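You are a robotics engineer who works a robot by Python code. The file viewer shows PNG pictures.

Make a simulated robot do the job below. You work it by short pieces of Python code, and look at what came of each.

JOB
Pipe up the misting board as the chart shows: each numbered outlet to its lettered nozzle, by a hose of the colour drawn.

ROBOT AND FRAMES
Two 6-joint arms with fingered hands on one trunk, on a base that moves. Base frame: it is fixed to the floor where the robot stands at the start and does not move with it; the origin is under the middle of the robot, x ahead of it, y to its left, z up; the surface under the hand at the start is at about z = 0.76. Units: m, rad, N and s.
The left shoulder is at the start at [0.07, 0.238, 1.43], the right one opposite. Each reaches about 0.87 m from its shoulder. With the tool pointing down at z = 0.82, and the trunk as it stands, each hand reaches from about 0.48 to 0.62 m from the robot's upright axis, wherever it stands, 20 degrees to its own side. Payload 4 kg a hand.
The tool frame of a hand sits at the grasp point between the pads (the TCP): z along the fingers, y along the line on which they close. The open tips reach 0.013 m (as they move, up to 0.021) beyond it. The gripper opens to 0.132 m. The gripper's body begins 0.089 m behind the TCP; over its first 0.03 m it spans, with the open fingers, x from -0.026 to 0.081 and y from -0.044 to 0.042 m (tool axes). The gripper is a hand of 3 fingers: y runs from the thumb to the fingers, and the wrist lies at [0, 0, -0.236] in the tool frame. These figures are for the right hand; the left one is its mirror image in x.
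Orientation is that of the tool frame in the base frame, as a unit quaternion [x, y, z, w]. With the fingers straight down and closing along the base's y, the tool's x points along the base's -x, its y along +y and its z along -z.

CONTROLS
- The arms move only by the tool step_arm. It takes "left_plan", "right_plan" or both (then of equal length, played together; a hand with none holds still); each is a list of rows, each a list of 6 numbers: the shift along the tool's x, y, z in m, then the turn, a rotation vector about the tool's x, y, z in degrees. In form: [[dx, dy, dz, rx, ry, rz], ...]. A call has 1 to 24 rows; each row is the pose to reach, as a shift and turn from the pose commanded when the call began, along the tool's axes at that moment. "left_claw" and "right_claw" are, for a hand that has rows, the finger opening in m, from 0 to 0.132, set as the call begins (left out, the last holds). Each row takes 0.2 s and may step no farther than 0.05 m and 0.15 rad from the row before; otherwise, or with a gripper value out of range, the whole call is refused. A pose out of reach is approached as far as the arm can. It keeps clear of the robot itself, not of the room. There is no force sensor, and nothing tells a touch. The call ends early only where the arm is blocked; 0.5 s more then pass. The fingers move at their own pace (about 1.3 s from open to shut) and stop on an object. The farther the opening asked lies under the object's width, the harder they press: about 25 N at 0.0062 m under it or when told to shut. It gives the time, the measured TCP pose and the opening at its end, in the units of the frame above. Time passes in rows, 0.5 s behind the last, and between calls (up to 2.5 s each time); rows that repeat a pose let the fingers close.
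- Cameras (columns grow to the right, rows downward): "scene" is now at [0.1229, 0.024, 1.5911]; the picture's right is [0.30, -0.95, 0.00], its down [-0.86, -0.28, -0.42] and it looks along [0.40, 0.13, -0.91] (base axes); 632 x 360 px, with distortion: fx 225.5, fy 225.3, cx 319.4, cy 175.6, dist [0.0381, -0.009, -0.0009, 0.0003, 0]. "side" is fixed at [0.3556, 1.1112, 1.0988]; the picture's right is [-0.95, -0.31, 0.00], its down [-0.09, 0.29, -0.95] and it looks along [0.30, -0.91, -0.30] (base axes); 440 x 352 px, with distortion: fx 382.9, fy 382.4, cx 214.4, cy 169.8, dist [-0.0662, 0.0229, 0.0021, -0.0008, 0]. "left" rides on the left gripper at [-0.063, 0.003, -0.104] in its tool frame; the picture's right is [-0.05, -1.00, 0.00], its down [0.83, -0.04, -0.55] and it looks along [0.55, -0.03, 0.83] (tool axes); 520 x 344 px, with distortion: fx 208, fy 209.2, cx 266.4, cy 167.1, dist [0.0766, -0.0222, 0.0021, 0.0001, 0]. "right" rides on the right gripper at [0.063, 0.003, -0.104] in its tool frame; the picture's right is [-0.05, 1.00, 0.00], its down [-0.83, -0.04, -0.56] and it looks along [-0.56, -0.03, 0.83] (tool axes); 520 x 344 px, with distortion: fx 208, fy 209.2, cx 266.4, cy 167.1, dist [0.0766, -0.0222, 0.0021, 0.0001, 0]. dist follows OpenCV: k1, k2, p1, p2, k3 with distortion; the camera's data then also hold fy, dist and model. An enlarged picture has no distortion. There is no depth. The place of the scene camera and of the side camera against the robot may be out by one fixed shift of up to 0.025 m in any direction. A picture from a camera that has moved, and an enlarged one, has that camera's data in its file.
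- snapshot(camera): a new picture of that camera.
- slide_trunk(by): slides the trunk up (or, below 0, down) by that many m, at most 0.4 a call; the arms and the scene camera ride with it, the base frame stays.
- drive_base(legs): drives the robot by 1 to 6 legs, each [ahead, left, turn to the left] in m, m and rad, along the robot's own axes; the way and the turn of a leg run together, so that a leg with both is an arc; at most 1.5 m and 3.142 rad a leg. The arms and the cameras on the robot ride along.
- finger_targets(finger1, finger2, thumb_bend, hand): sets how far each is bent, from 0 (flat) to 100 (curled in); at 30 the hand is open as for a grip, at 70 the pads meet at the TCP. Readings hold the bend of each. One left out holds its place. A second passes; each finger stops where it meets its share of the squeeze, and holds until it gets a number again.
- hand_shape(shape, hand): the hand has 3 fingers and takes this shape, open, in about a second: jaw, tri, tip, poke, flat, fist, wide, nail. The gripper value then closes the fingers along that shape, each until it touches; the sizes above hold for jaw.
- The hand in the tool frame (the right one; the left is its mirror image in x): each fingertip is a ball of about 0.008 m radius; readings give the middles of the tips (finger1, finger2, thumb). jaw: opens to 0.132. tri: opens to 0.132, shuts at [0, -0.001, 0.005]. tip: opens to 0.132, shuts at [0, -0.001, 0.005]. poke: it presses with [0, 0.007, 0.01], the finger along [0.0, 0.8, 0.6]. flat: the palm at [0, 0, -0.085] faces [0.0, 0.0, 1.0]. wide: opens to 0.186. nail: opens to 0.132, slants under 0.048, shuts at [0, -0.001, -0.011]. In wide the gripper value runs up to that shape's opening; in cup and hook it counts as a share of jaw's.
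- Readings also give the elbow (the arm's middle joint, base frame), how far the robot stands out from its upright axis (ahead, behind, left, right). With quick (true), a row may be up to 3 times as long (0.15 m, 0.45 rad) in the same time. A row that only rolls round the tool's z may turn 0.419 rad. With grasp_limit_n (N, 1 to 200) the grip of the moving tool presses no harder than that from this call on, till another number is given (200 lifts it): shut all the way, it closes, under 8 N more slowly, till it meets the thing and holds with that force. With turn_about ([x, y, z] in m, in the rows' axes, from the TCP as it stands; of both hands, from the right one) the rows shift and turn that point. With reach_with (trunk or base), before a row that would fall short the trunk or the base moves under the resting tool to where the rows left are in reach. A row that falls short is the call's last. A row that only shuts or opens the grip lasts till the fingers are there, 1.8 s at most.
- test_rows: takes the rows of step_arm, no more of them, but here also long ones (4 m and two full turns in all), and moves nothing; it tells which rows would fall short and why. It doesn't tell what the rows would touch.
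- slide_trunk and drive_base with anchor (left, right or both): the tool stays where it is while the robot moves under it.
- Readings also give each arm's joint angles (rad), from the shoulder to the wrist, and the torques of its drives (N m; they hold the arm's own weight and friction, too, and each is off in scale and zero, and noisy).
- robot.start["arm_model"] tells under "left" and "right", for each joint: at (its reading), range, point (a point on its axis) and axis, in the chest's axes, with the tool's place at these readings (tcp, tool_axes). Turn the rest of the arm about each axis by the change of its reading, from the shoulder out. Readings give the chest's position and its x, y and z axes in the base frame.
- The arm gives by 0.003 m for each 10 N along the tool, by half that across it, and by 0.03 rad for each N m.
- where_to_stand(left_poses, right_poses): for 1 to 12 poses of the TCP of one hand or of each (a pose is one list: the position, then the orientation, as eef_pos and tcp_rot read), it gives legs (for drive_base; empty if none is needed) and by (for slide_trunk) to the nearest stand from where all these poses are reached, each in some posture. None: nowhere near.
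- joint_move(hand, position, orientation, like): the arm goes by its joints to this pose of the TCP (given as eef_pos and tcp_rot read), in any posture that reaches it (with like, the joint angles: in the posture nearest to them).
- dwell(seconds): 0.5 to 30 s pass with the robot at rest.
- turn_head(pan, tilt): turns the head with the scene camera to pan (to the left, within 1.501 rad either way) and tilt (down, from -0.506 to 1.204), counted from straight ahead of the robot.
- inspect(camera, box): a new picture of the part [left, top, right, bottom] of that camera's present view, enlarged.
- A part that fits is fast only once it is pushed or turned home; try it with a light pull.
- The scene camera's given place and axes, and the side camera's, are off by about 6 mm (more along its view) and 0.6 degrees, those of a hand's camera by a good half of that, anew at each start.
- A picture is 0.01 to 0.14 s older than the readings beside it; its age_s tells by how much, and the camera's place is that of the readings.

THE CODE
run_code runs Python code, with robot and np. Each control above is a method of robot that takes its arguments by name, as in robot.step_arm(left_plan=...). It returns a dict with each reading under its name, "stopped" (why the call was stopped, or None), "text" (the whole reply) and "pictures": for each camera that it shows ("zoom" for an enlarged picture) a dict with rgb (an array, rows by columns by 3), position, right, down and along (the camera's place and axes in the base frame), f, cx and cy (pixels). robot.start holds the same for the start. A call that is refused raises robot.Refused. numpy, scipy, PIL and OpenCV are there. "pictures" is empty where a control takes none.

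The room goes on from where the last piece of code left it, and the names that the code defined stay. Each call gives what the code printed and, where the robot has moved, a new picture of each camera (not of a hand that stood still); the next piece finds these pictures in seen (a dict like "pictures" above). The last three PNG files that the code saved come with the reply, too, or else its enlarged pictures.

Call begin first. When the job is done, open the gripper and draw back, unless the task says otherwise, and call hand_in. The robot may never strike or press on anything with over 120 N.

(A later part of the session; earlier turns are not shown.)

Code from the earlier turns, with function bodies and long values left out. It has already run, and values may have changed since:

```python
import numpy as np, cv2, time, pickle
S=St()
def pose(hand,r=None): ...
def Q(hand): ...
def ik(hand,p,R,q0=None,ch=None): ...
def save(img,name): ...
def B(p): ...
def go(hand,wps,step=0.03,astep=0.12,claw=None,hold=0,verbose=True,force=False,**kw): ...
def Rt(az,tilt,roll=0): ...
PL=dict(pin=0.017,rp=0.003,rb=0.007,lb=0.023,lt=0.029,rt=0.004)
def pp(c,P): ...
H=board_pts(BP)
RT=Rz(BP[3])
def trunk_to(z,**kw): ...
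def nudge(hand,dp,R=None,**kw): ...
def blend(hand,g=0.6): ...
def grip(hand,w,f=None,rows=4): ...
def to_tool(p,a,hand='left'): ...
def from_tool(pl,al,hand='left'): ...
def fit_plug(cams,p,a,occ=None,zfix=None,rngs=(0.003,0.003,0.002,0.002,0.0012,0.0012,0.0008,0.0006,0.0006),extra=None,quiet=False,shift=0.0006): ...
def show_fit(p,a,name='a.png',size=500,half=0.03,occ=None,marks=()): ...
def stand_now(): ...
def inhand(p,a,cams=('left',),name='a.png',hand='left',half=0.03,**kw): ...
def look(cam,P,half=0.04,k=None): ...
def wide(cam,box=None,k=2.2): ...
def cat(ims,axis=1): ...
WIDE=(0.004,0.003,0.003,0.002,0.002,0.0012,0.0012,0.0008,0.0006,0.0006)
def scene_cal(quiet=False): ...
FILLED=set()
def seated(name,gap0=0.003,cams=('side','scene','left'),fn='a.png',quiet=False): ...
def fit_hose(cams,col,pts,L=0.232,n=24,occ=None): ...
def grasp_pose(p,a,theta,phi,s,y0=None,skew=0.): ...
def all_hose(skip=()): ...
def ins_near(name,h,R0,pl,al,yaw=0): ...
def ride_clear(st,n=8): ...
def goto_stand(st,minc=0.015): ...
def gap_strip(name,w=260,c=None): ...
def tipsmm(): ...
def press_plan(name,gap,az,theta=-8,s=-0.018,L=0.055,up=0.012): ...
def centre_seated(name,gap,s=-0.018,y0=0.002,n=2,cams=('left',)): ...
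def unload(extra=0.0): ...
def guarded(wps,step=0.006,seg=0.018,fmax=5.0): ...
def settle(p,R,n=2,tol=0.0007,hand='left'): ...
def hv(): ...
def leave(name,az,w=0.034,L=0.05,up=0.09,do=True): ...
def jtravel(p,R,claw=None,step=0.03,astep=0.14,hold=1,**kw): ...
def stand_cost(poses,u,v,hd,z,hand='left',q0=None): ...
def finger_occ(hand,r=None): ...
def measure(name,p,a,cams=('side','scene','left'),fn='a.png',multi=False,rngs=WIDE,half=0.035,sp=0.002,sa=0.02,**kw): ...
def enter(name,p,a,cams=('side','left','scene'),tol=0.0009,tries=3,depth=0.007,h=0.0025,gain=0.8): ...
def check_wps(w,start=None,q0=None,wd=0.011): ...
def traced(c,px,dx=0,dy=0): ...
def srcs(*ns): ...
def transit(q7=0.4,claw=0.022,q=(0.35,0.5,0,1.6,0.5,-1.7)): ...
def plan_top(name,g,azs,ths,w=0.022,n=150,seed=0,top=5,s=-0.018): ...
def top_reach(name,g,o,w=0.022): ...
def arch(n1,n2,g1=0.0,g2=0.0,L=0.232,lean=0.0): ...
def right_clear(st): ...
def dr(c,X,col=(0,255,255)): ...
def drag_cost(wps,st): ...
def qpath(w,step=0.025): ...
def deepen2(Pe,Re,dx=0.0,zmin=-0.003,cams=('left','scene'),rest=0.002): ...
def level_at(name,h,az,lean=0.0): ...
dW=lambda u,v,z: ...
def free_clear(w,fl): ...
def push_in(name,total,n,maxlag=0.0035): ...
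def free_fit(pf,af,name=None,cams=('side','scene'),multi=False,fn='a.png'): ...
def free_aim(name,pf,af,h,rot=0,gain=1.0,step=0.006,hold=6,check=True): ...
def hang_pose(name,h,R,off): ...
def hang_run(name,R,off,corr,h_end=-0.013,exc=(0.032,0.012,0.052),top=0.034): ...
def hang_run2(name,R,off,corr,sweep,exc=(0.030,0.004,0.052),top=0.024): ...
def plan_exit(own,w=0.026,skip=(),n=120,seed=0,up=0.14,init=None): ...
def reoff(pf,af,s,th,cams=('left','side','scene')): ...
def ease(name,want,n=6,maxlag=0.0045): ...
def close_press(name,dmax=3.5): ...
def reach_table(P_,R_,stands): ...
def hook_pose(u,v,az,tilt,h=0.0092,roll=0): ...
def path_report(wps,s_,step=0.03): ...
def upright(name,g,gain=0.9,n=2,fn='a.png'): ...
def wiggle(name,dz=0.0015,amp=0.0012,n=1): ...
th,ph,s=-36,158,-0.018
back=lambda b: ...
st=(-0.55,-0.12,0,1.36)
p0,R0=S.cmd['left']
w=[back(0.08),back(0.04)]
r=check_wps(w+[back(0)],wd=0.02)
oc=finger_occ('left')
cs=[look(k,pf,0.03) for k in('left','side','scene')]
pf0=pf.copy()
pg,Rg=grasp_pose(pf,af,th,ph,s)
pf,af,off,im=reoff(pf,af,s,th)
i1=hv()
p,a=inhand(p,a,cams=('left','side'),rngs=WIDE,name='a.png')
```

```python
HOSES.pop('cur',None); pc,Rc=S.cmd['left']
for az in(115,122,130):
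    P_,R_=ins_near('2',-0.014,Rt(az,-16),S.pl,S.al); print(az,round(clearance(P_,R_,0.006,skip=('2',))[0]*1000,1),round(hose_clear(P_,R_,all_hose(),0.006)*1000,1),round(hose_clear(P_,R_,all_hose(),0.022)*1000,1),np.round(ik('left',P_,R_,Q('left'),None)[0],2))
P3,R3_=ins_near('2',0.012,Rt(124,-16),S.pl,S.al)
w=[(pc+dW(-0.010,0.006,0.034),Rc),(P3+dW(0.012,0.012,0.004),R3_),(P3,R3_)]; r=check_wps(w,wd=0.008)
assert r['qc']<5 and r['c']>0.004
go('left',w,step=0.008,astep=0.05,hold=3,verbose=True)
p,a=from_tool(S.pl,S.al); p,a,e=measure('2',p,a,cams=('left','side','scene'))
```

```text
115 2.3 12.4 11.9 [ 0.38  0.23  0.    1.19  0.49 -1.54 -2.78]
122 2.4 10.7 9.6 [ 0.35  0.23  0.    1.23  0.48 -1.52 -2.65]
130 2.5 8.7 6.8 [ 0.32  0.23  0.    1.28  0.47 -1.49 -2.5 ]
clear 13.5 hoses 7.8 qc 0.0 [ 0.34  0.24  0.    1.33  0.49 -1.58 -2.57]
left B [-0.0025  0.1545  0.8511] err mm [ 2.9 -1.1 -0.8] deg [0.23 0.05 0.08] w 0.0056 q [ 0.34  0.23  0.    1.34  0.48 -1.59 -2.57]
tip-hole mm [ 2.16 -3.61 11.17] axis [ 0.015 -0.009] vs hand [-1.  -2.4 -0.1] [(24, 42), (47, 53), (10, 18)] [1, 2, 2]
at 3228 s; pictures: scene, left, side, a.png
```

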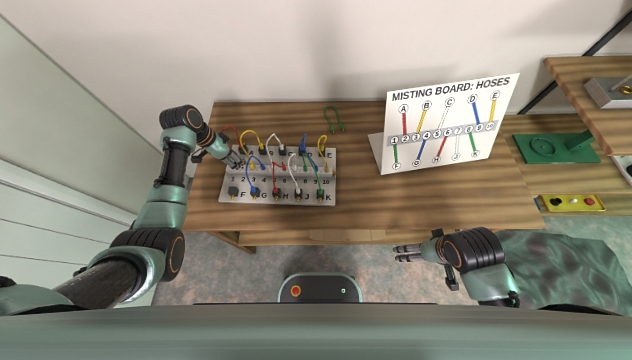

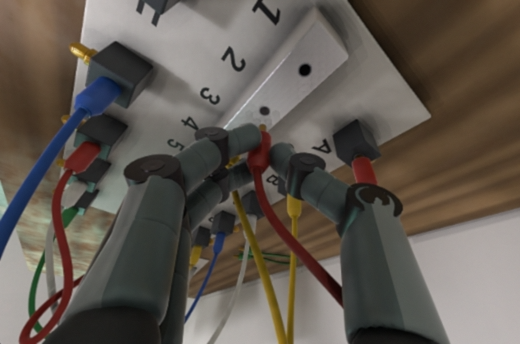

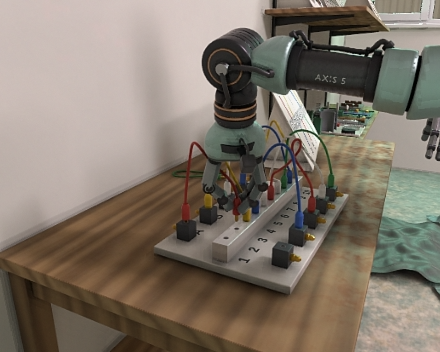

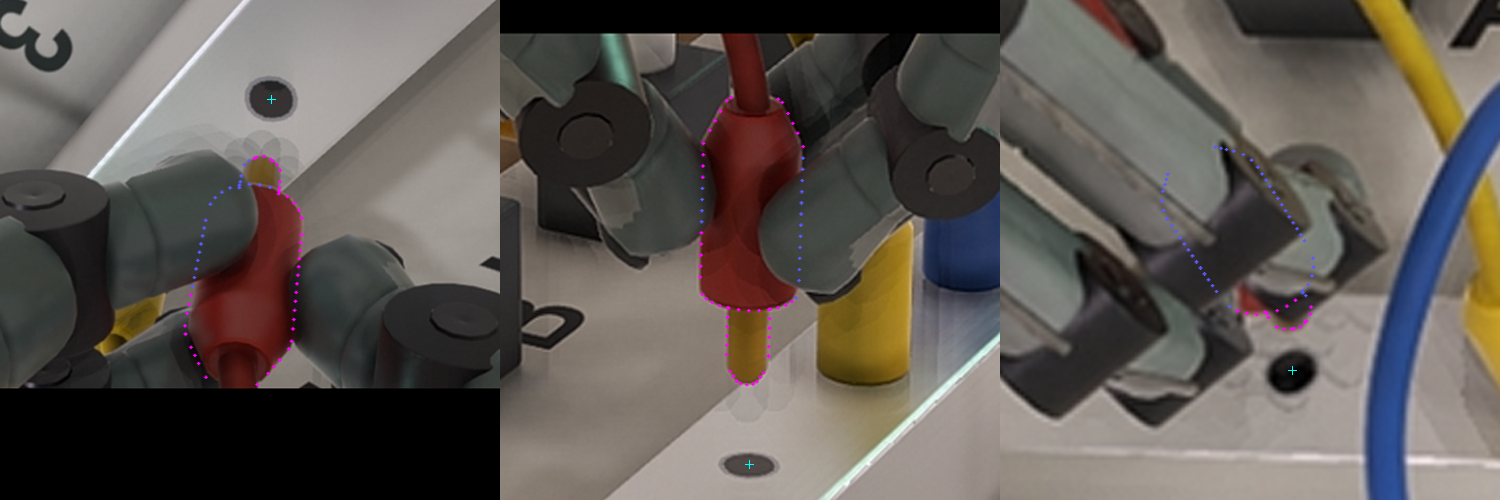

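```python
g,p,a=enter('2',p,a,cams=('left','side','scene'),depth=0.007)
g,p,a=seated('2',g,cams=('side','left','scene'),fn=None)
```

```text
tip-hole mm [0.12 0.16 3.22] axis [0.001 0.004] vs hand [ 0.4 -3.3 -1.8] [(32, 37), (49, 52), (7, 17)] [2, 2, 2]
lag change 0.7 gap by the hand 7.7 [[-12.0, 10.2, 5.0], [12.2, 10.2, 5.1], [-0.9, -9.8, 4.3]]
2 gap mm 10.25 axis [ 0.009 -0.069 -0.998] xy [-0.2  1.3] [(38, 39), (20, 27)]
at 3232 s; pictures: scene, left, side, a.png
```

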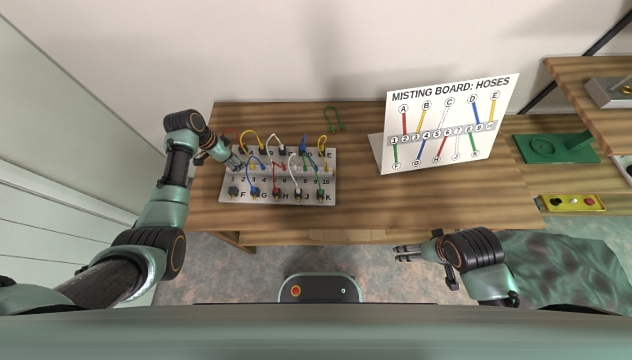

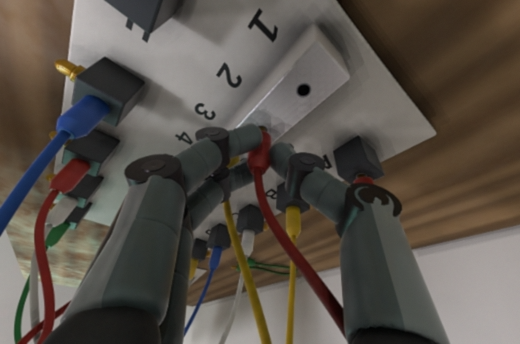

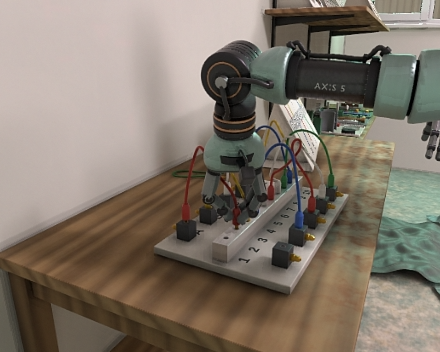

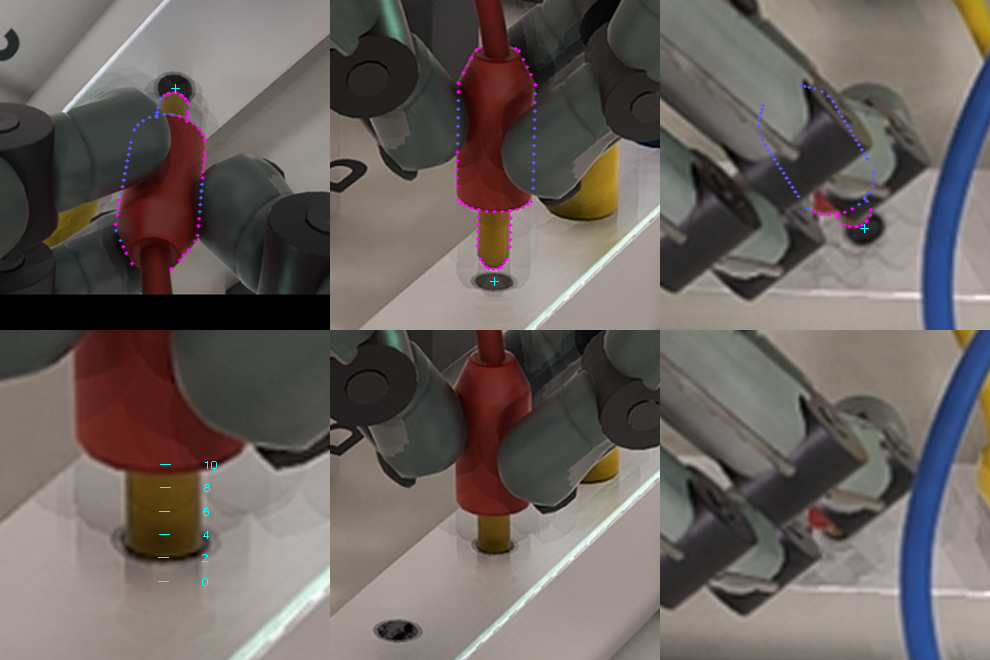

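```python
g,p,a=upright('2',0.0097,n=1,fn='b.png'); ims=[gap_strip('2',250)]
ims.append(wiggle('2',dz=0.0035,amp=0.001)); g,p,a=seated('2',0.007,cams=('side','left','scene'),fn=None); save(cat(ims),'a.png')
```

```text
2 gap mm 10.22 axis [ 0.009 -0.067 -0.998] xy [-0.2  1.2] [(38, 39), (20, 27)]
2 gap mm 11.59 axis [ 0.053 -0.15  -0.987] xy [-0.8  2.2] [(39, 47), (9, 32), (3, 7)]
[3.7 0.2 1.9] [[-12.0, 10.2, 5.0], [12.2, 10.2, 5.1], [-0.9, -9.8, 4.3]]
moved 3.1 lag [ 0.5 -0.1  2.3] [[-12.0, 10.2, 5.0], [12.2, 10.2, 5.1], [-0.9, -9.8, 4.3]]
2 gap mm 7.84 axis [ 0.036 -0.045 -0.998] xy [-0.8  1.5] [(30, 35), (16, 27)]
at 3235 s; pictures: scene, left, side, b.png, a.png
```

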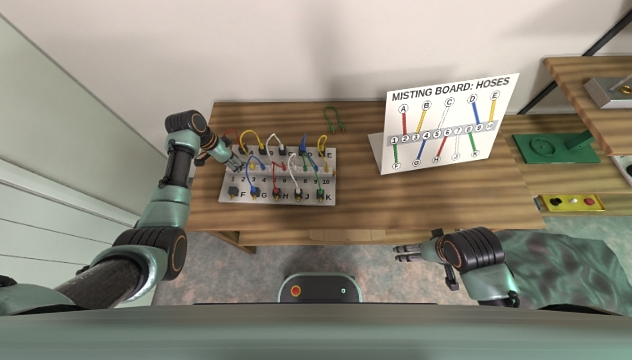

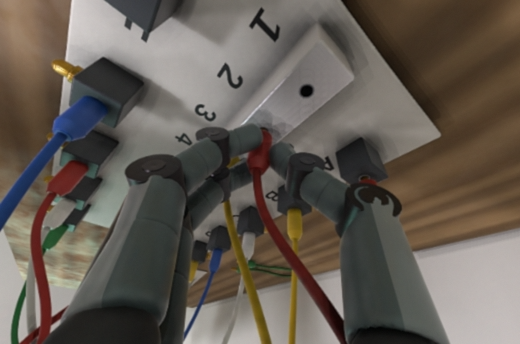

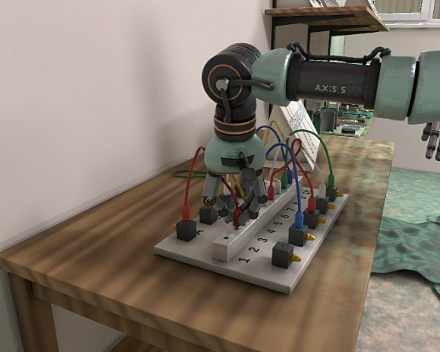

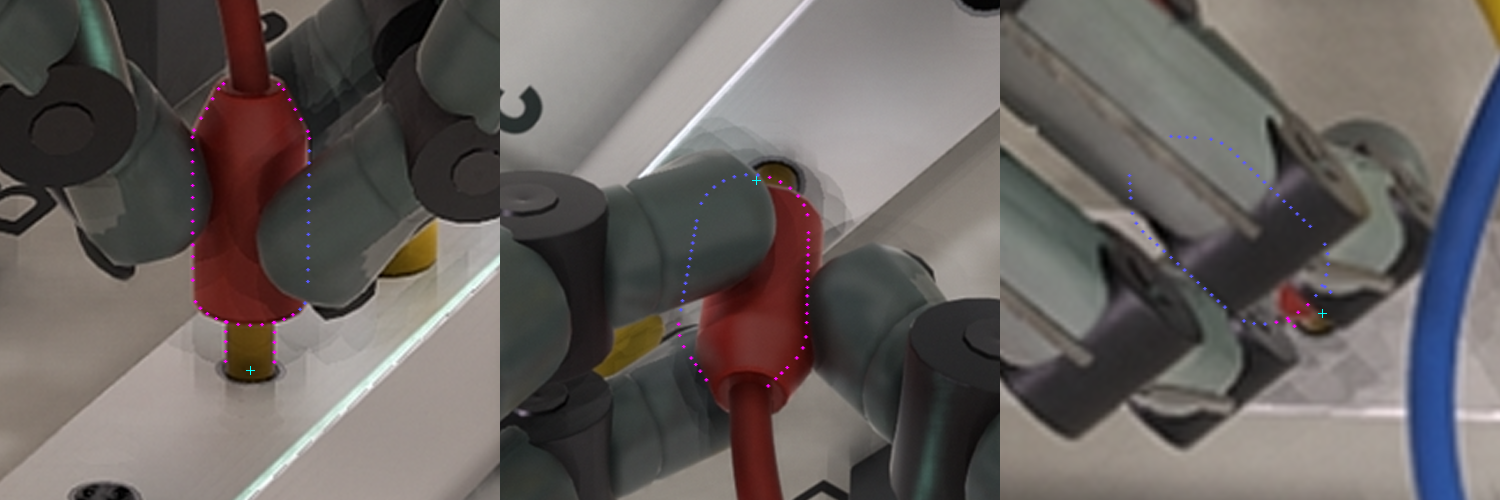

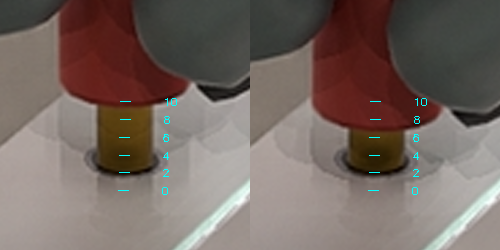

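```python
unload(); grip('left',0.019,rows=5); blend('left',0.7); FILLED.add('2')
pg,Rg,_=press_plan('2',0.0062,126,theta=-12,s=-0.0185); print(np.round((pg-pose('left')[0])@RT*1000,1),round(hose_clear(pg,Rg,all_hose(),0.019)*1000,1))
go('left',(pg,Rg),step=0.003,astep=0.03,hold=3,verbose=False)
im=centre_seated('2',0.0062,s=-0.0185); save(im,'c.png')
close_press('2',dmax=3.5)
```

```text
grip 0.0179 [64.0, 64.0, 65.0] [[-11.7, 17.4, 5.5], [11.9, 17.9, 5.5], [-0.2, -18.5, 3.6]]
[-2.9 -0.9  1.7] 9.3
  off [ 0.9 -1.9  1.2] [(48, 49)]
  off [ 0.3 -0.2  0.4] [(46, 49)]
grip 0.0018 [69.0, 70.0, 69.0] [[-12.7, 10.0, 6.6], [12.5, 6.8, 4.9], [0.1, -9.8, 4.1]]
  down 1.0 mm  F [ 0.2  0.4 -4. ] [[-12.7, 10.0, 6.6], [12.5, 7.1, 3.9], [-0.7, -9.0, 4.0]]
  down 0.4 mm  F [ 0.7  0.1 -7.3] [[-12.7, 10.0, 6.6], [12.5, 7.1, 3.9], [-0.7, -9.0, 4.0]]
  down 2.0 mm  F [  2.1   0.2 -10.8] [[-12.7, 10.0, 6.6], [12.5, 7.1, 3.9], [-0.7, -9.0, 4.0]]
  down 5.8 mm  F [  2.2  -2.1 -10.7] [[-12.7, 10.0, 6.6], [12.5, 7.1, 3.9], [-0.7, -9.0, 4.0]]
  down 7.6 mm  F [  2.2  -1.8 -13.8] [[-12.7, 10.0, 6.6], [12.5, 7.1, 3.9], [-0.7, -9.0, 4.0]]
  down 8.1 mm  F [  2.2  -2.4 -17. ] [[-11.9, 10.5, 6.3], [12.5, 7.1, 3.9], [-0.7, -9.0, 4.0]]
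lag 9.9 tips above top [11.3 18.8 15.9]
at 3251 s; pictures: scene, left, side, c.png, b.png, a.png
```

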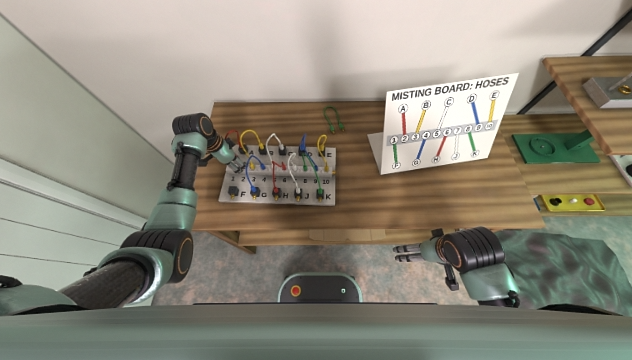

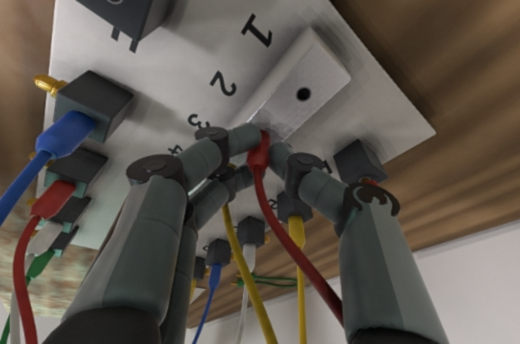

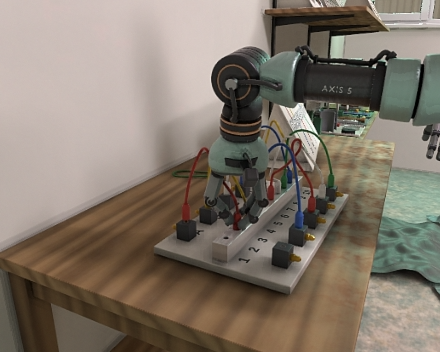

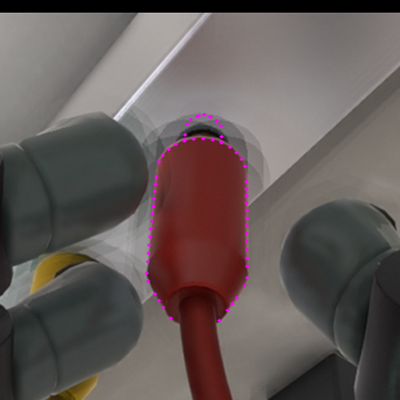

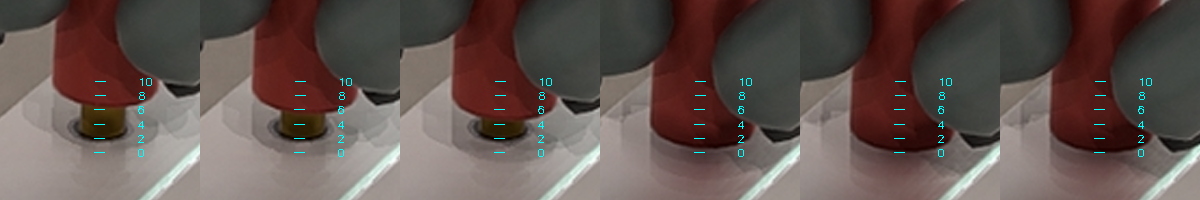

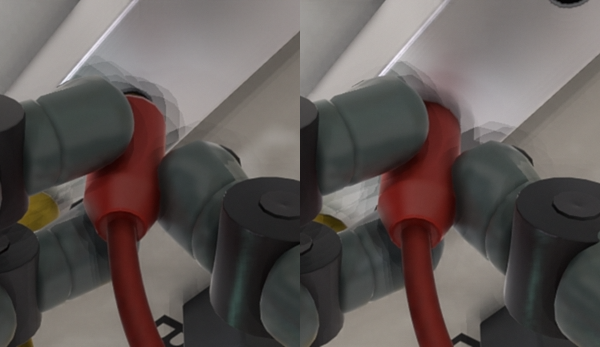

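```python
wl=leave('2',130,w=0.022,L=0.05,up=0.10)
P=H['A']+dW(-0.045,0.0,0.06)
cs_=look('side',P,0.085); cc_=look('scene',P,0.085); cl_=wide('left',k=1.6)
save(cat([cs_['rgb'],cc_['rgb'][:351]]),'a.png'); save(cl_['rgb'],'b.png'); save(cat([gap_strip('2',300),gap_strip('A',300)]),'c.png')
```

```text
grip 0.0213 [63.0, 63.0, 63.0] [[-12.0, 18.1, 6.3], [11.6, 19.2, 6.3], [-0.4, -19.3, 4.1]]
leave clear 13.9 hoses 19.6 qc 0.0
lag 0.002588824109791082
lag 0.0029206163733020234
at 3261 s; pictures: scene, left, side, a.png, b.png, c.png
```

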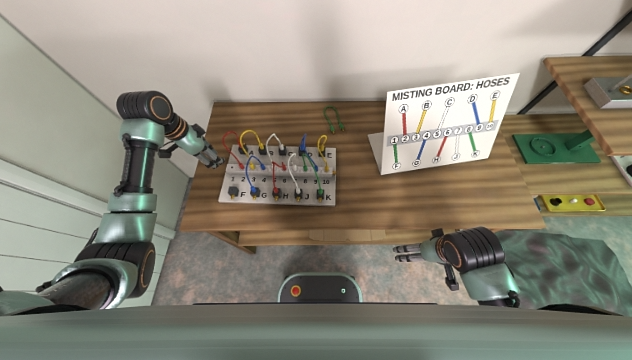

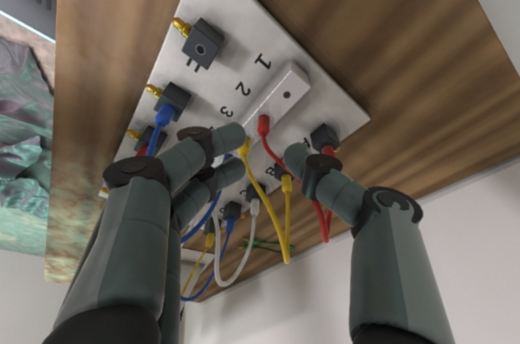

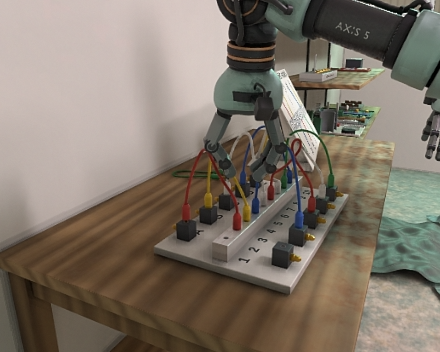

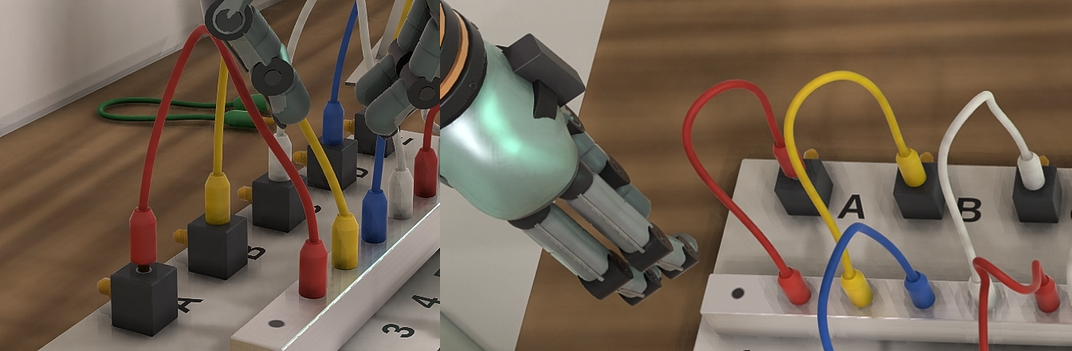

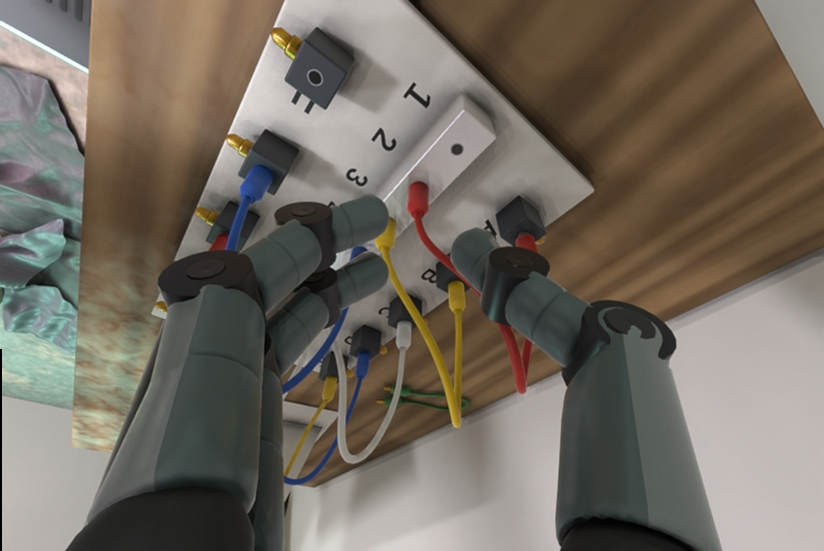

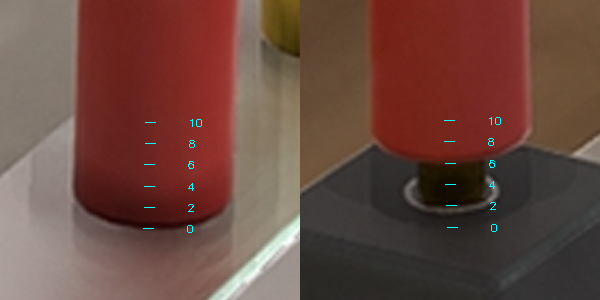

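```python
c1=traced(cs_,[(144,208),(152,150),(172,80),(192,38),(205,31),(228,60),(262,125),(297,180),(313,240)])
c2=traced(cc_,[(784,150),(775,112),(757,88),(730,85),(700,100),(686,132),(700,168),(745,222),(785,270)],dx=440)
A_=arch('A','2',0.006,0)
X=fit_hose([c1,c2],'red',np.vstack([A_[::4],A_[-1:]]))
print(np.round(B(X[::4]),3))
def ov(c,X):
    im=c['rgb'].copy()
    for q in pp(c,X): cv2.circle(im,(int(q[0]),int(q[1])),2,(0,255,255),-1)
    return im
save(cat([ov(cs_,X),ov(cc_,X),ov(cl_,X)]),'a.png')
HOSES['cur']=X
out=plan_top('A',0.006,[-35,-25,-15,-5,5],[-10,-8],s=-0.0185)
```

```text
[[ 0.081  0.168  0.84 ]
 [ 0.08   0.162  0.86 ]
 [ 0.076  0.158  0.88 ]
 [ 0.071  0.157  0.9  ]
 [ 0.063  0.159  0.919]
 [ 0.05   0.166  0.934]
 [ 0.033  0.176  0.937]
 [ 0.02   0.182  0.923]
 [ 0.012  0.178  0.904]
 [ 0.004  0.169  0.887]
 [-0.002  0.161  0.869]
 [-0.006  0.156  0.849]]
0 az 5 th -10 hoses 7.3 (end 4.9) clear 13.0 via [ 0.004 -0.005  0.037] [ 0.033 -0.007  0.135] loop 0
1 az -25 th -10 hoses 8.1 (end 6.6) clear 13.0 via [ 0.052 -0.03   0.049] [ 0.053 -0.     0.135] loop 0
2 az -5 th -10 hoses 7.0 (end 5.1) clear 12.5 via [ 0.031 -0.     0.037] [-0.013  0.038  0.135] loop 0
3 az -5 th -8 hoses 6.2 (end 2.2) clear 13.0 via [ 0.014 -0.006  0.046] [ 0.019 -0.038  0.135] loop 0
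4 az -15 th -10 hoses 6.0 (end 5.9) clear 12.7 via [ 0.022 -0.006  0.045] [0.018 0.002 0.135] loop 0
at 3261 s; pictures: a.png
```

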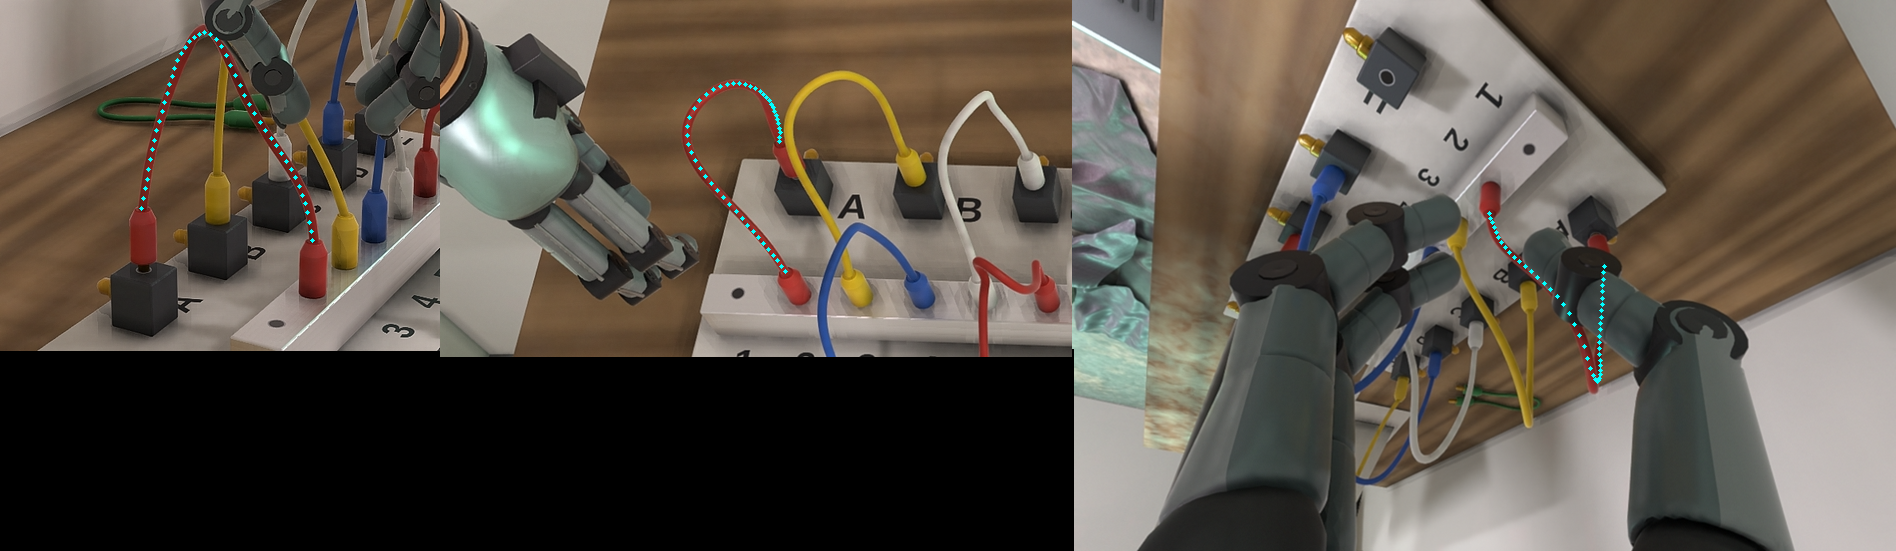

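```python
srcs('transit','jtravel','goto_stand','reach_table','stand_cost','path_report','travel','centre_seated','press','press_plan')
print(B(PL()[0]) if callable(PL) else type(PL))
```

```text
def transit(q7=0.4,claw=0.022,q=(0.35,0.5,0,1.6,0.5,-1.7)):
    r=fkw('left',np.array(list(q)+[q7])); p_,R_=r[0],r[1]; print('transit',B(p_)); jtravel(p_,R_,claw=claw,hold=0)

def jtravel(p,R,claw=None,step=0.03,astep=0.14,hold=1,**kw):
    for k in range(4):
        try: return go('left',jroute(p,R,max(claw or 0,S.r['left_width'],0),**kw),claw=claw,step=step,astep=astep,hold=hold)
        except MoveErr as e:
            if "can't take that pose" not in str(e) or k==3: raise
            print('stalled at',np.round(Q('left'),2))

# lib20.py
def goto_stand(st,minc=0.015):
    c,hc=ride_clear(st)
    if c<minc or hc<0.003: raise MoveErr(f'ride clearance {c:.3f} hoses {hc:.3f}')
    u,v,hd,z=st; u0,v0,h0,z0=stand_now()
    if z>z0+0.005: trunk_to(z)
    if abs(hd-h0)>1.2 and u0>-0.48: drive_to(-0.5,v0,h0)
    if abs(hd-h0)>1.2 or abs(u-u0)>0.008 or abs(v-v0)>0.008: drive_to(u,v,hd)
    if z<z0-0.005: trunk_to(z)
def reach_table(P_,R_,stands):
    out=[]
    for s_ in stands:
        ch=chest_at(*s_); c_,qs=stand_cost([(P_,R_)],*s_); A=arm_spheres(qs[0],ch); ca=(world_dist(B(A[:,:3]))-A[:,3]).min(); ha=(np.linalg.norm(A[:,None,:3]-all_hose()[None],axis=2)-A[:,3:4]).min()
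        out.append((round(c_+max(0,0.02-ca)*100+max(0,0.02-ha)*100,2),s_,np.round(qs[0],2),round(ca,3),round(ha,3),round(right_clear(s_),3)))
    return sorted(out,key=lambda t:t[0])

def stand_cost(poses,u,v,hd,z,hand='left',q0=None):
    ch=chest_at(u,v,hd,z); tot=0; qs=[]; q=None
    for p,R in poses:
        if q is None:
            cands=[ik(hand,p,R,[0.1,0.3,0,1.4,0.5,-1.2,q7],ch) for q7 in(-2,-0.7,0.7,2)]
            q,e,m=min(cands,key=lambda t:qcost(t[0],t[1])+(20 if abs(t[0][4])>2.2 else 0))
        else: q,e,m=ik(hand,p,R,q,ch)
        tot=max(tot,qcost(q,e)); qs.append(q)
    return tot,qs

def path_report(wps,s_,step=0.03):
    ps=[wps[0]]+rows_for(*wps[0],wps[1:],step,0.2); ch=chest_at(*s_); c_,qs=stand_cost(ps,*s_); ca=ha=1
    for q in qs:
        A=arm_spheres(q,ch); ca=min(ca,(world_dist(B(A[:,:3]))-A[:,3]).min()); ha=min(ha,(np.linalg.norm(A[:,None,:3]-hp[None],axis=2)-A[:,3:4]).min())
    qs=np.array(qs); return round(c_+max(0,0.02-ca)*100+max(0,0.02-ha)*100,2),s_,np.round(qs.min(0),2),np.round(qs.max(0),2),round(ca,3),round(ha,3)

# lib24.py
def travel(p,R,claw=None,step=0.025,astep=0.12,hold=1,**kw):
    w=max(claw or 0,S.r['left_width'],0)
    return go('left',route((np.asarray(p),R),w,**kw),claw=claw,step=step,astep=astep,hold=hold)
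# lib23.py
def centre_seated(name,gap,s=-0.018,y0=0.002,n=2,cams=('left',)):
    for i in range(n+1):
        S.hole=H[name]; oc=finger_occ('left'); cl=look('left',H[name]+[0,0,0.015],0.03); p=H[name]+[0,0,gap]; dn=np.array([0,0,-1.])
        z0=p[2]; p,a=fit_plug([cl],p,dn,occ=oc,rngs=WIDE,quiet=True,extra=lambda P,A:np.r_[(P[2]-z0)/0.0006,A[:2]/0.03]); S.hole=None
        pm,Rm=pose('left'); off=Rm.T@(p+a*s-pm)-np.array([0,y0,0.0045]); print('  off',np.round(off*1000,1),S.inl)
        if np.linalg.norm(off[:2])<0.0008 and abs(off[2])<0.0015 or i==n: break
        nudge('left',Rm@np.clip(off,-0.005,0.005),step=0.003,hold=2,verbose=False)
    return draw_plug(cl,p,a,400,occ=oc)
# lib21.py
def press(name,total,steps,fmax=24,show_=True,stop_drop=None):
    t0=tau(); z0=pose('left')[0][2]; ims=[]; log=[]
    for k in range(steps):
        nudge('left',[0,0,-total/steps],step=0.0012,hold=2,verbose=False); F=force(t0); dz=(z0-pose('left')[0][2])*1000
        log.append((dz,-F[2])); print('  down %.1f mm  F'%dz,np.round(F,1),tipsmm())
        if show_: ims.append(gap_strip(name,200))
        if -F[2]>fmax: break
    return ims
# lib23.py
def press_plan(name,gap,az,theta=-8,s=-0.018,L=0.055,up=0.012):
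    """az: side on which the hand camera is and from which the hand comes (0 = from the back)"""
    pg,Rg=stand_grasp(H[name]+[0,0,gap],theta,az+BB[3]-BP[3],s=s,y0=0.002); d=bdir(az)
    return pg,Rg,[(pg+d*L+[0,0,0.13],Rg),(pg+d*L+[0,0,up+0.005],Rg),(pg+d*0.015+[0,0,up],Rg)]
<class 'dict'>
at 3261 s; pictures: none, as the robot has not moved
```

```python
hp=all_hose()
for i in (1,4):
    o=out[i]; print('az',o[3])
    for s_ in [(-0.508,-0.22,0,1.355),(-0.508,-0.15,0,1.355),(-0.505,-0.12,-8,1.33),(-0.505,-0.19,-11,1.32),(-0.508,-0.115,0,1.355),(-0.508,-0.05,-8,1.355)]:
        print(path_report(o[7]+[(o[5],o[6])],s_))
print(B(pose('left')[0]),np.round(Q('left'),2))
```

```text
az -25
(np.float64(4.5), (-0.508, -0.22, 0, 1.355), array([ 1.07,  0.15,  0.  ,  0.03, -0.04, -1.64,  0.89]), array([ 1.19,  0.21,  0.  ,  0.35, -0.01, -1.26,  0.95]), np.float64(0.137), np.float64(0.103))
(np.float64(4.87), (-0.508, -0.15, 0, 1.355), array([ 1.03,  0.05,  0.  ,  0.03, -0.07, -1.77,  0.99]), array([ 1.13,  0.1 ,  0.  ,  0.59, -0.04, -1.29,  1.06]), np.float64(0.137), np.float64(0.105))
(np.float64(1.48), (-0.505, -0.12, -8, 1.33), array([ 0.56,  0.16,  0.  ,  0.82,  0.04, -2.01,  1.07]), array([ 0.83,  0.24,  0.  ,  1.09,  0.12, -1.77,  1.11]), np.float64(0.137), np.float64(0.084))
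(np.float64(1.68), (-0.505, -0.19, -11, 1.32), array([ 0.5 ,  0.36,  0.  ,  0.89,  0.18, -2.01,  1.01]), array([ 0.79,  0.46,  0.  ,  1.11,  0.31, -1.77,  1.07]), np.float64(0.137), np.float64(0.083))
(np.float64(5.41), (-0.508, -0.115, 0, 1.355), array([ 1.01, -0.01,  0.  ,  0.03, -0.08, -1.79,  1.04]), array([ 1.13,  0.04,  0.  ,  0.63, -0.06, -1.3 ,  1.11]), np.float64(0.137), np.float64(0.106))
(np.float64(0.79), (-0.508, -0.05, -8, 1.355), array([ 0.59,  0.04,  0.  ,  0.65, -0.04, -1.95,  1.15]), array([ 0.85,  0.1 ,  0.  ,  0.99,  0.01, -1.67,  1.2 ]), np.float64(0.137), np.float64(0.088))
az -15
(np.float64(1.92), (-0.508, -0.22, 0, 1.355), array([ 0.9 ,  0.21,  0.  ,  0.03,  0.01, -1.87,  1.06]), array([ 1.12,  0.25,  0.  ,  0.8 ,  0.07, -1.3 ,  1.07]), np.float64(0.165), np.float64(0.103))
(np.float64(0.66), (-0.508, -0.15, 0, 1.355), array([ 0.79,  0.1 ,  0.  ,  0.55, -0.  , -1.93,  1.16]), array([ 0.9 ,  0.13,  0.  ,  0.92,  0.02, -1.53,  1.18]), np.float64(0.165), np.float64(0.098))
(np.float64(8.86), (-0.505, -0.12, -8, 1.33), array([ 0.57,  0.23,  0.  ,  1.01,  0.13, -2.01,  1.27]), array([ 0.71,  0.29,  0.  ,  1.17,  0.2 , -1.77,  1.28]), np.float64(0.165), np.float64(0.084))
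(np.float64(7.22), (-0.505, -0.19, -11, 1.32), array([ 0.51,  0.45,  0.  ,  1.04,  0.3 , -2.01,  1.22]), array([ 0.63,  0.55,  0.  ,  1.25,  0.45, -1.77,  1.27]), np.float64(0.165), np.float64(0.085))
(np.float64(0.79), (-0.508, -0.115, 0, 1.355), array([ 0.77,  0.04,  0.  ,  0.59, -0.03, -1.95,  1.21]), array([ 0.88,  0.06,  0.  ,  0.94, -0.02, -1.56,  1.23]), np.float64(0.165), np.float64(0.096))
(np.float64(4.91), (-0.508, -0.05, -8, 1.355), array([ 0.6 ,  0.09,  0.  ,  0.92,  0.03, -2.01,  1.34]), array([ 0.71,  0.12,  0.  ,  1.14,  0.06, -1.7 ,  1.34]), np.float64(0.165), np.float64(0.089))
[-0.0355  0.1949  0.9263] [ 0.26  0.38  0.    1.65  0.56 -1.78 -2.47]
at 3261 s; pictures: none, as the robot has not moved
```

```python
o=out[4]
p,R=pose('left')
print('lag',guarded([(p+dW(-0.02,0.01,0.03),R),(p+dW(-0.04,0.01,0.09),R)],step=0.015,seg=0.05))
goto_stand((-0.508,-0.145,0,1.355))
transit(q7=-0.6)
print(stand_now(),B(pose('left')[0]),np.round(Q('left'),2))
```

```text
lag 0.0017453467174951692
base B [-0.514  -0.1481] hd -0.54
transit [0.0475 0.247  0.9685]
jroute try 0 clear 134.1 hoses 37.0 qc 0.00 [ 0.35  0.5   0.    1.6   0.5  -1.7  -0.6 ]
left B [0.0449 0.2495 0.9687] err mm [-2.6  2.4  0.2] deg [-0.41 -0.28 -0.13] w 0.0213 q [ 0.34  0.51  0.    1.61  0.51 -1.7  -0.59]
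(np.float64(-0.5140916788931599), np.float64(-0.1479658872374248), np.float64(-0.5429652785591816), np.float64(1.3592)) [0.0449 0.2495 0.9687] [ 0.34  0.51  0.    1.61  0.51 -1.7  -0.59]
at 3269 s; pictures: scene, right, left, side
```

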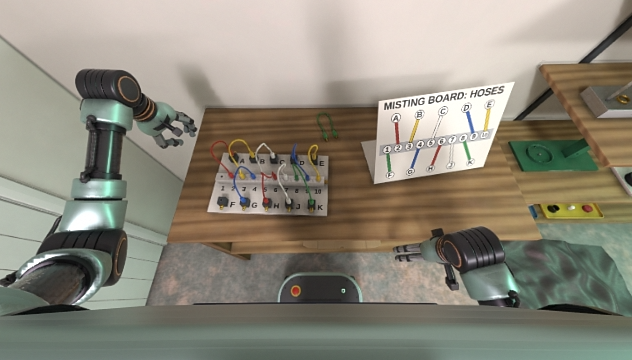

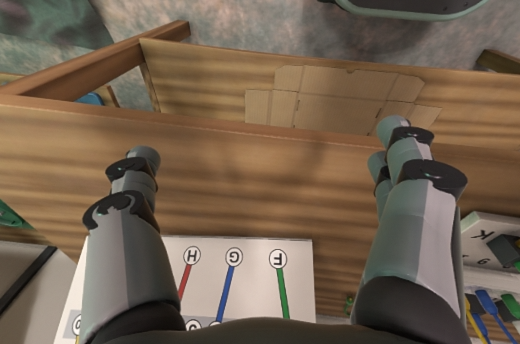

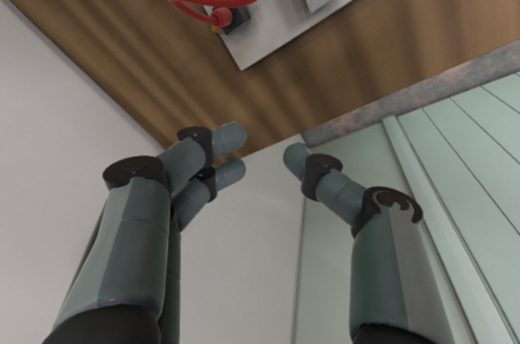

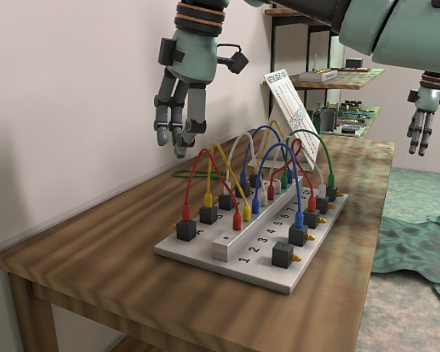

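```python
print(path_report(o[7]+[(o[5],o[6])],stand_now()))
jtravel(*o[7][0],claw=0.022)
g=top_reach('A',0.006,o)
print(g)
```

```text
(np.float64(0.45), (np.float64(-0.5140916788931599), np.float64(-0.1479658872374248), np.float64(-0.5429652785591816), np.float64(1.3592)), array([ 0.83,  0.11,  0.  ,  0.44, -0.  , -1.91,  1.17]), array([ 0.95,  0.13,  0.  ,  0.87,  0.02, -1.48,  1.18]), np.float64(0.165), np.float64(0.101))
jroute try 0 clear 109.4 hoses 29.4 qc 0.00 [ 0.89  0.13  0.    0.84  0.01 -1.89  1.17]
left B [0.0973 0.1694 0.9707] err mm [-2.1  1.4  0.6] deg [-0.15 -0.11  0.31] w 0.0213 q [ 0.86  0.14  0.    0.9   0.02 -1.92  1.17]
route try 0 clear 123.4 hoses 41.7 qc 0.00 [ 0.88  0.13  0.    0.85  0.02 -1.9   1.17]
left B [0.0972 0.1697 0.9704] err mm [-2.2  1.7  0.3] deg [-0.05 -0.11  0.19] w 0.0213 q [ 0.86  0.14  0.    0.9   0.02 -1.92  1.17]
lag 0.0020584146402640225
  off [ 2.2 -0.5  0.7] [(48, 51)]
  off [-0.8  0.8  0.2] [(50, 51)]
  off [ 0.4  0.3 -0.2] [(51, 51)]
A gap mm 5.69 axis [ 0.002  0.017 -1.   ] xy [ 0.5 -0.1] [(28, 40), (48, 51), (20, 26)]
0.005692650654811171
at 3284 s; pictures: scene, left, side, a.png
```

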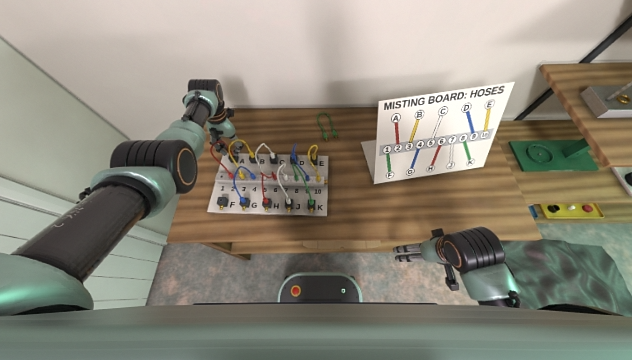

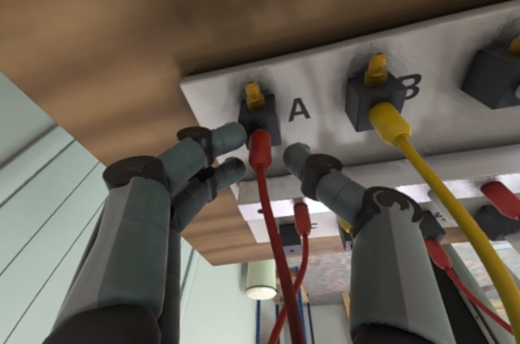

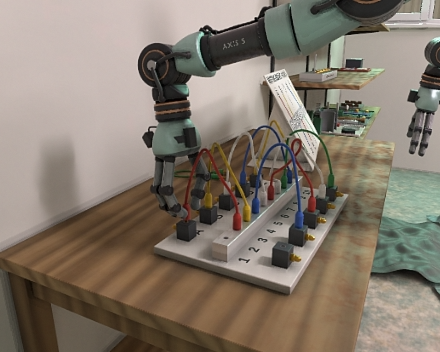

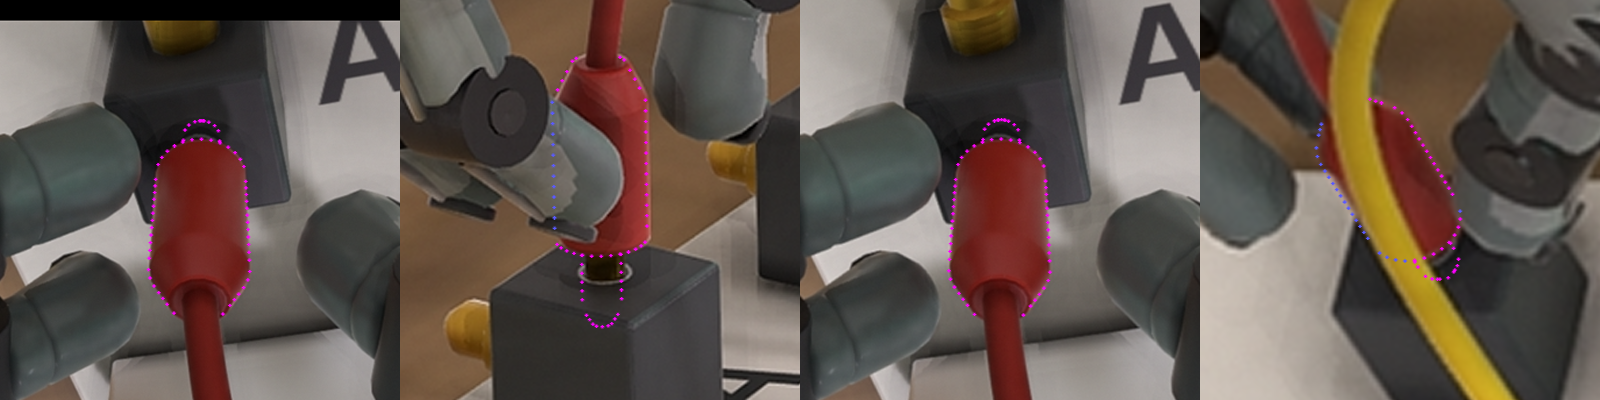

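```python
close_press('A'); print(tipsmm())
```

```text
grip 0.0056 [70.0, 69.0, 68.0] [[-12.1, 8.6, 4.2], [12.0, 10.3, 5.6], [0.1, -9.9, 2.3]]
  down 0.2 mm  F [ 0.4 -0.3 -4.6] [[-12.0, 8.2, 3.9], [12.0, 10.3, 5.6], [-0.3, -8.4, 2.9]]
Traceback (most recent call last):
  File "code604", line 1, in <module>
    close_press('A'); print(tipsmm())
    ~~~~~~~~~~~^^^^^
  File "code539", line 4, in close_press
    st=press(name,0.018,6,fmax=20); save(cat(st),'b.png')
MoveErr: left unreachable err 0.0010 margin 0.153 jump 0.22 q [ 0.9869  0.1096  0.      0.1877 -0.0058 -1.335   1.1753]
at 3287 s; pictures: scene, left, side, 5448_zoom.png, 5450_zoom.png
```

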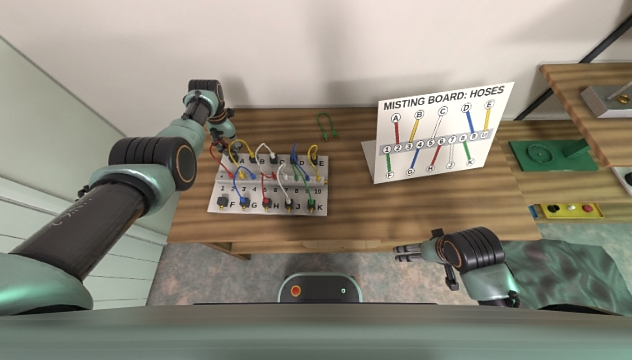

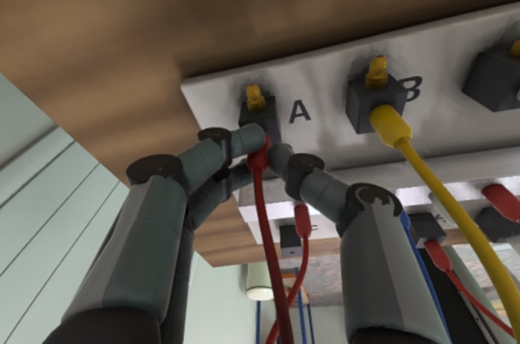

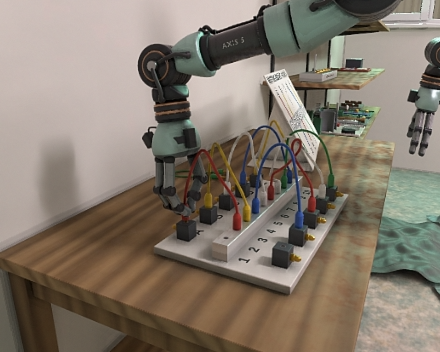

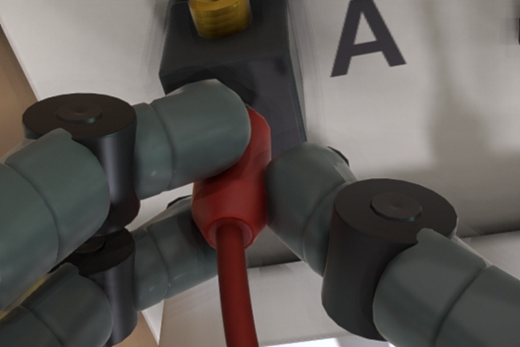

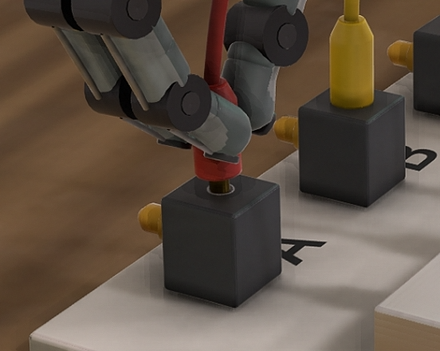

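```python
unload(); grip('left',0.022,rows=5); blend('left',0.5)
p,R=pose('left')
for z in (1.345,1.335,1.325):
    st=stand_now(); c_,qs=stand_cost([(p,R),(p-[0,0,0.02],R)],st[0],st[1],st[2],z); print(z,c_,np.round(qs,2),right_clear((st[0],st[1],st[2],z)))
```

```text
grip 0.0227 [63.0, 63.0, 63.0] [[-11.7, 19.0, 4.8], [11.4, 19.0, 4.7], [-0.7, -20.6, 3.6]]
1.345 0.36005663775041935 [[ 0.82  0.12  0.    0.58  0.02 -1.56  1.18]
 [ 0.89  0.11  0.    0.38  0.01 -1.43  1.18]] 0.07102176103843251
1.335 0.010856878732013311 [[ 0.8   0.12  0.    0.64  0.02 -1.61  1.18]
 [ 0.84  0.11  0.    0.5   0.01 -1.5   1.18]] 0.06180296289425445
1.325 5.939897311839786e-10 [[ 0.78  0.12  0.    0.7   0.02 -1.65  1.18]
 [ 0.82  0.12  0.    0.58  0.02 -1.56  1.18]] 0.052853620227496755
at 3290 s; pictures: scene, left, side
```

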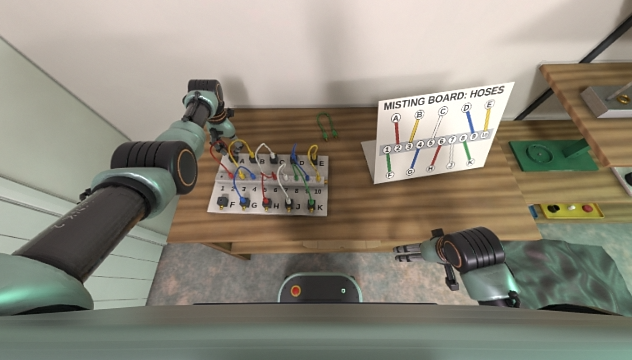

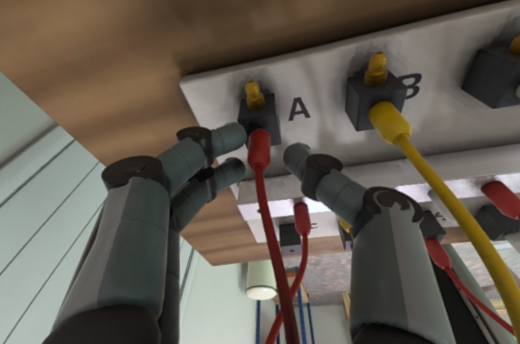

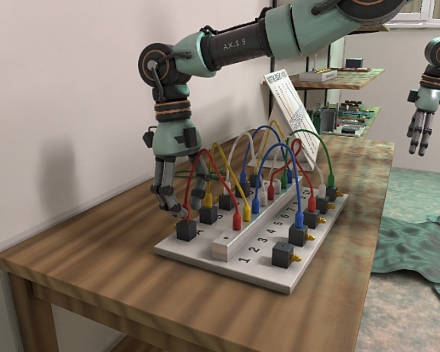

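```python
nudge('left',[0,0,0.012],step=0.006,hold=2,verbose=False)
trunk_to(1.328,anchor='left'); print(stand_now(),np.round(Q('left'),2))
settle(o[7][2][0],o[6],n=1)
nudge('left',o[5]-o[7][2][0],step=0.006,hold=3,verbose=False)
im=centre_seated('A',0.0057); save(im,'a.png'); print(np.round(Q('left'),2))
```

```text
chest z 1.3322
(np.float64(-0.5140916788931599), np.float64(-0.1479658872374248), np.float64(-0.5429652785591816), np.float64(1.3322)) [ 0.78  0.12  0.    0.73  0.02 -1.68  1.18]
  off [ 0.8  0.3 -0.4] [(51, 51)]
  off [ 0.7  0.2 -0.5] [(49, 51)]
[ 0.81  0.12  0.    0.65  0.02 -1.62  1.18]
at 3294 s; pictures: scene, right, side, a.png
```

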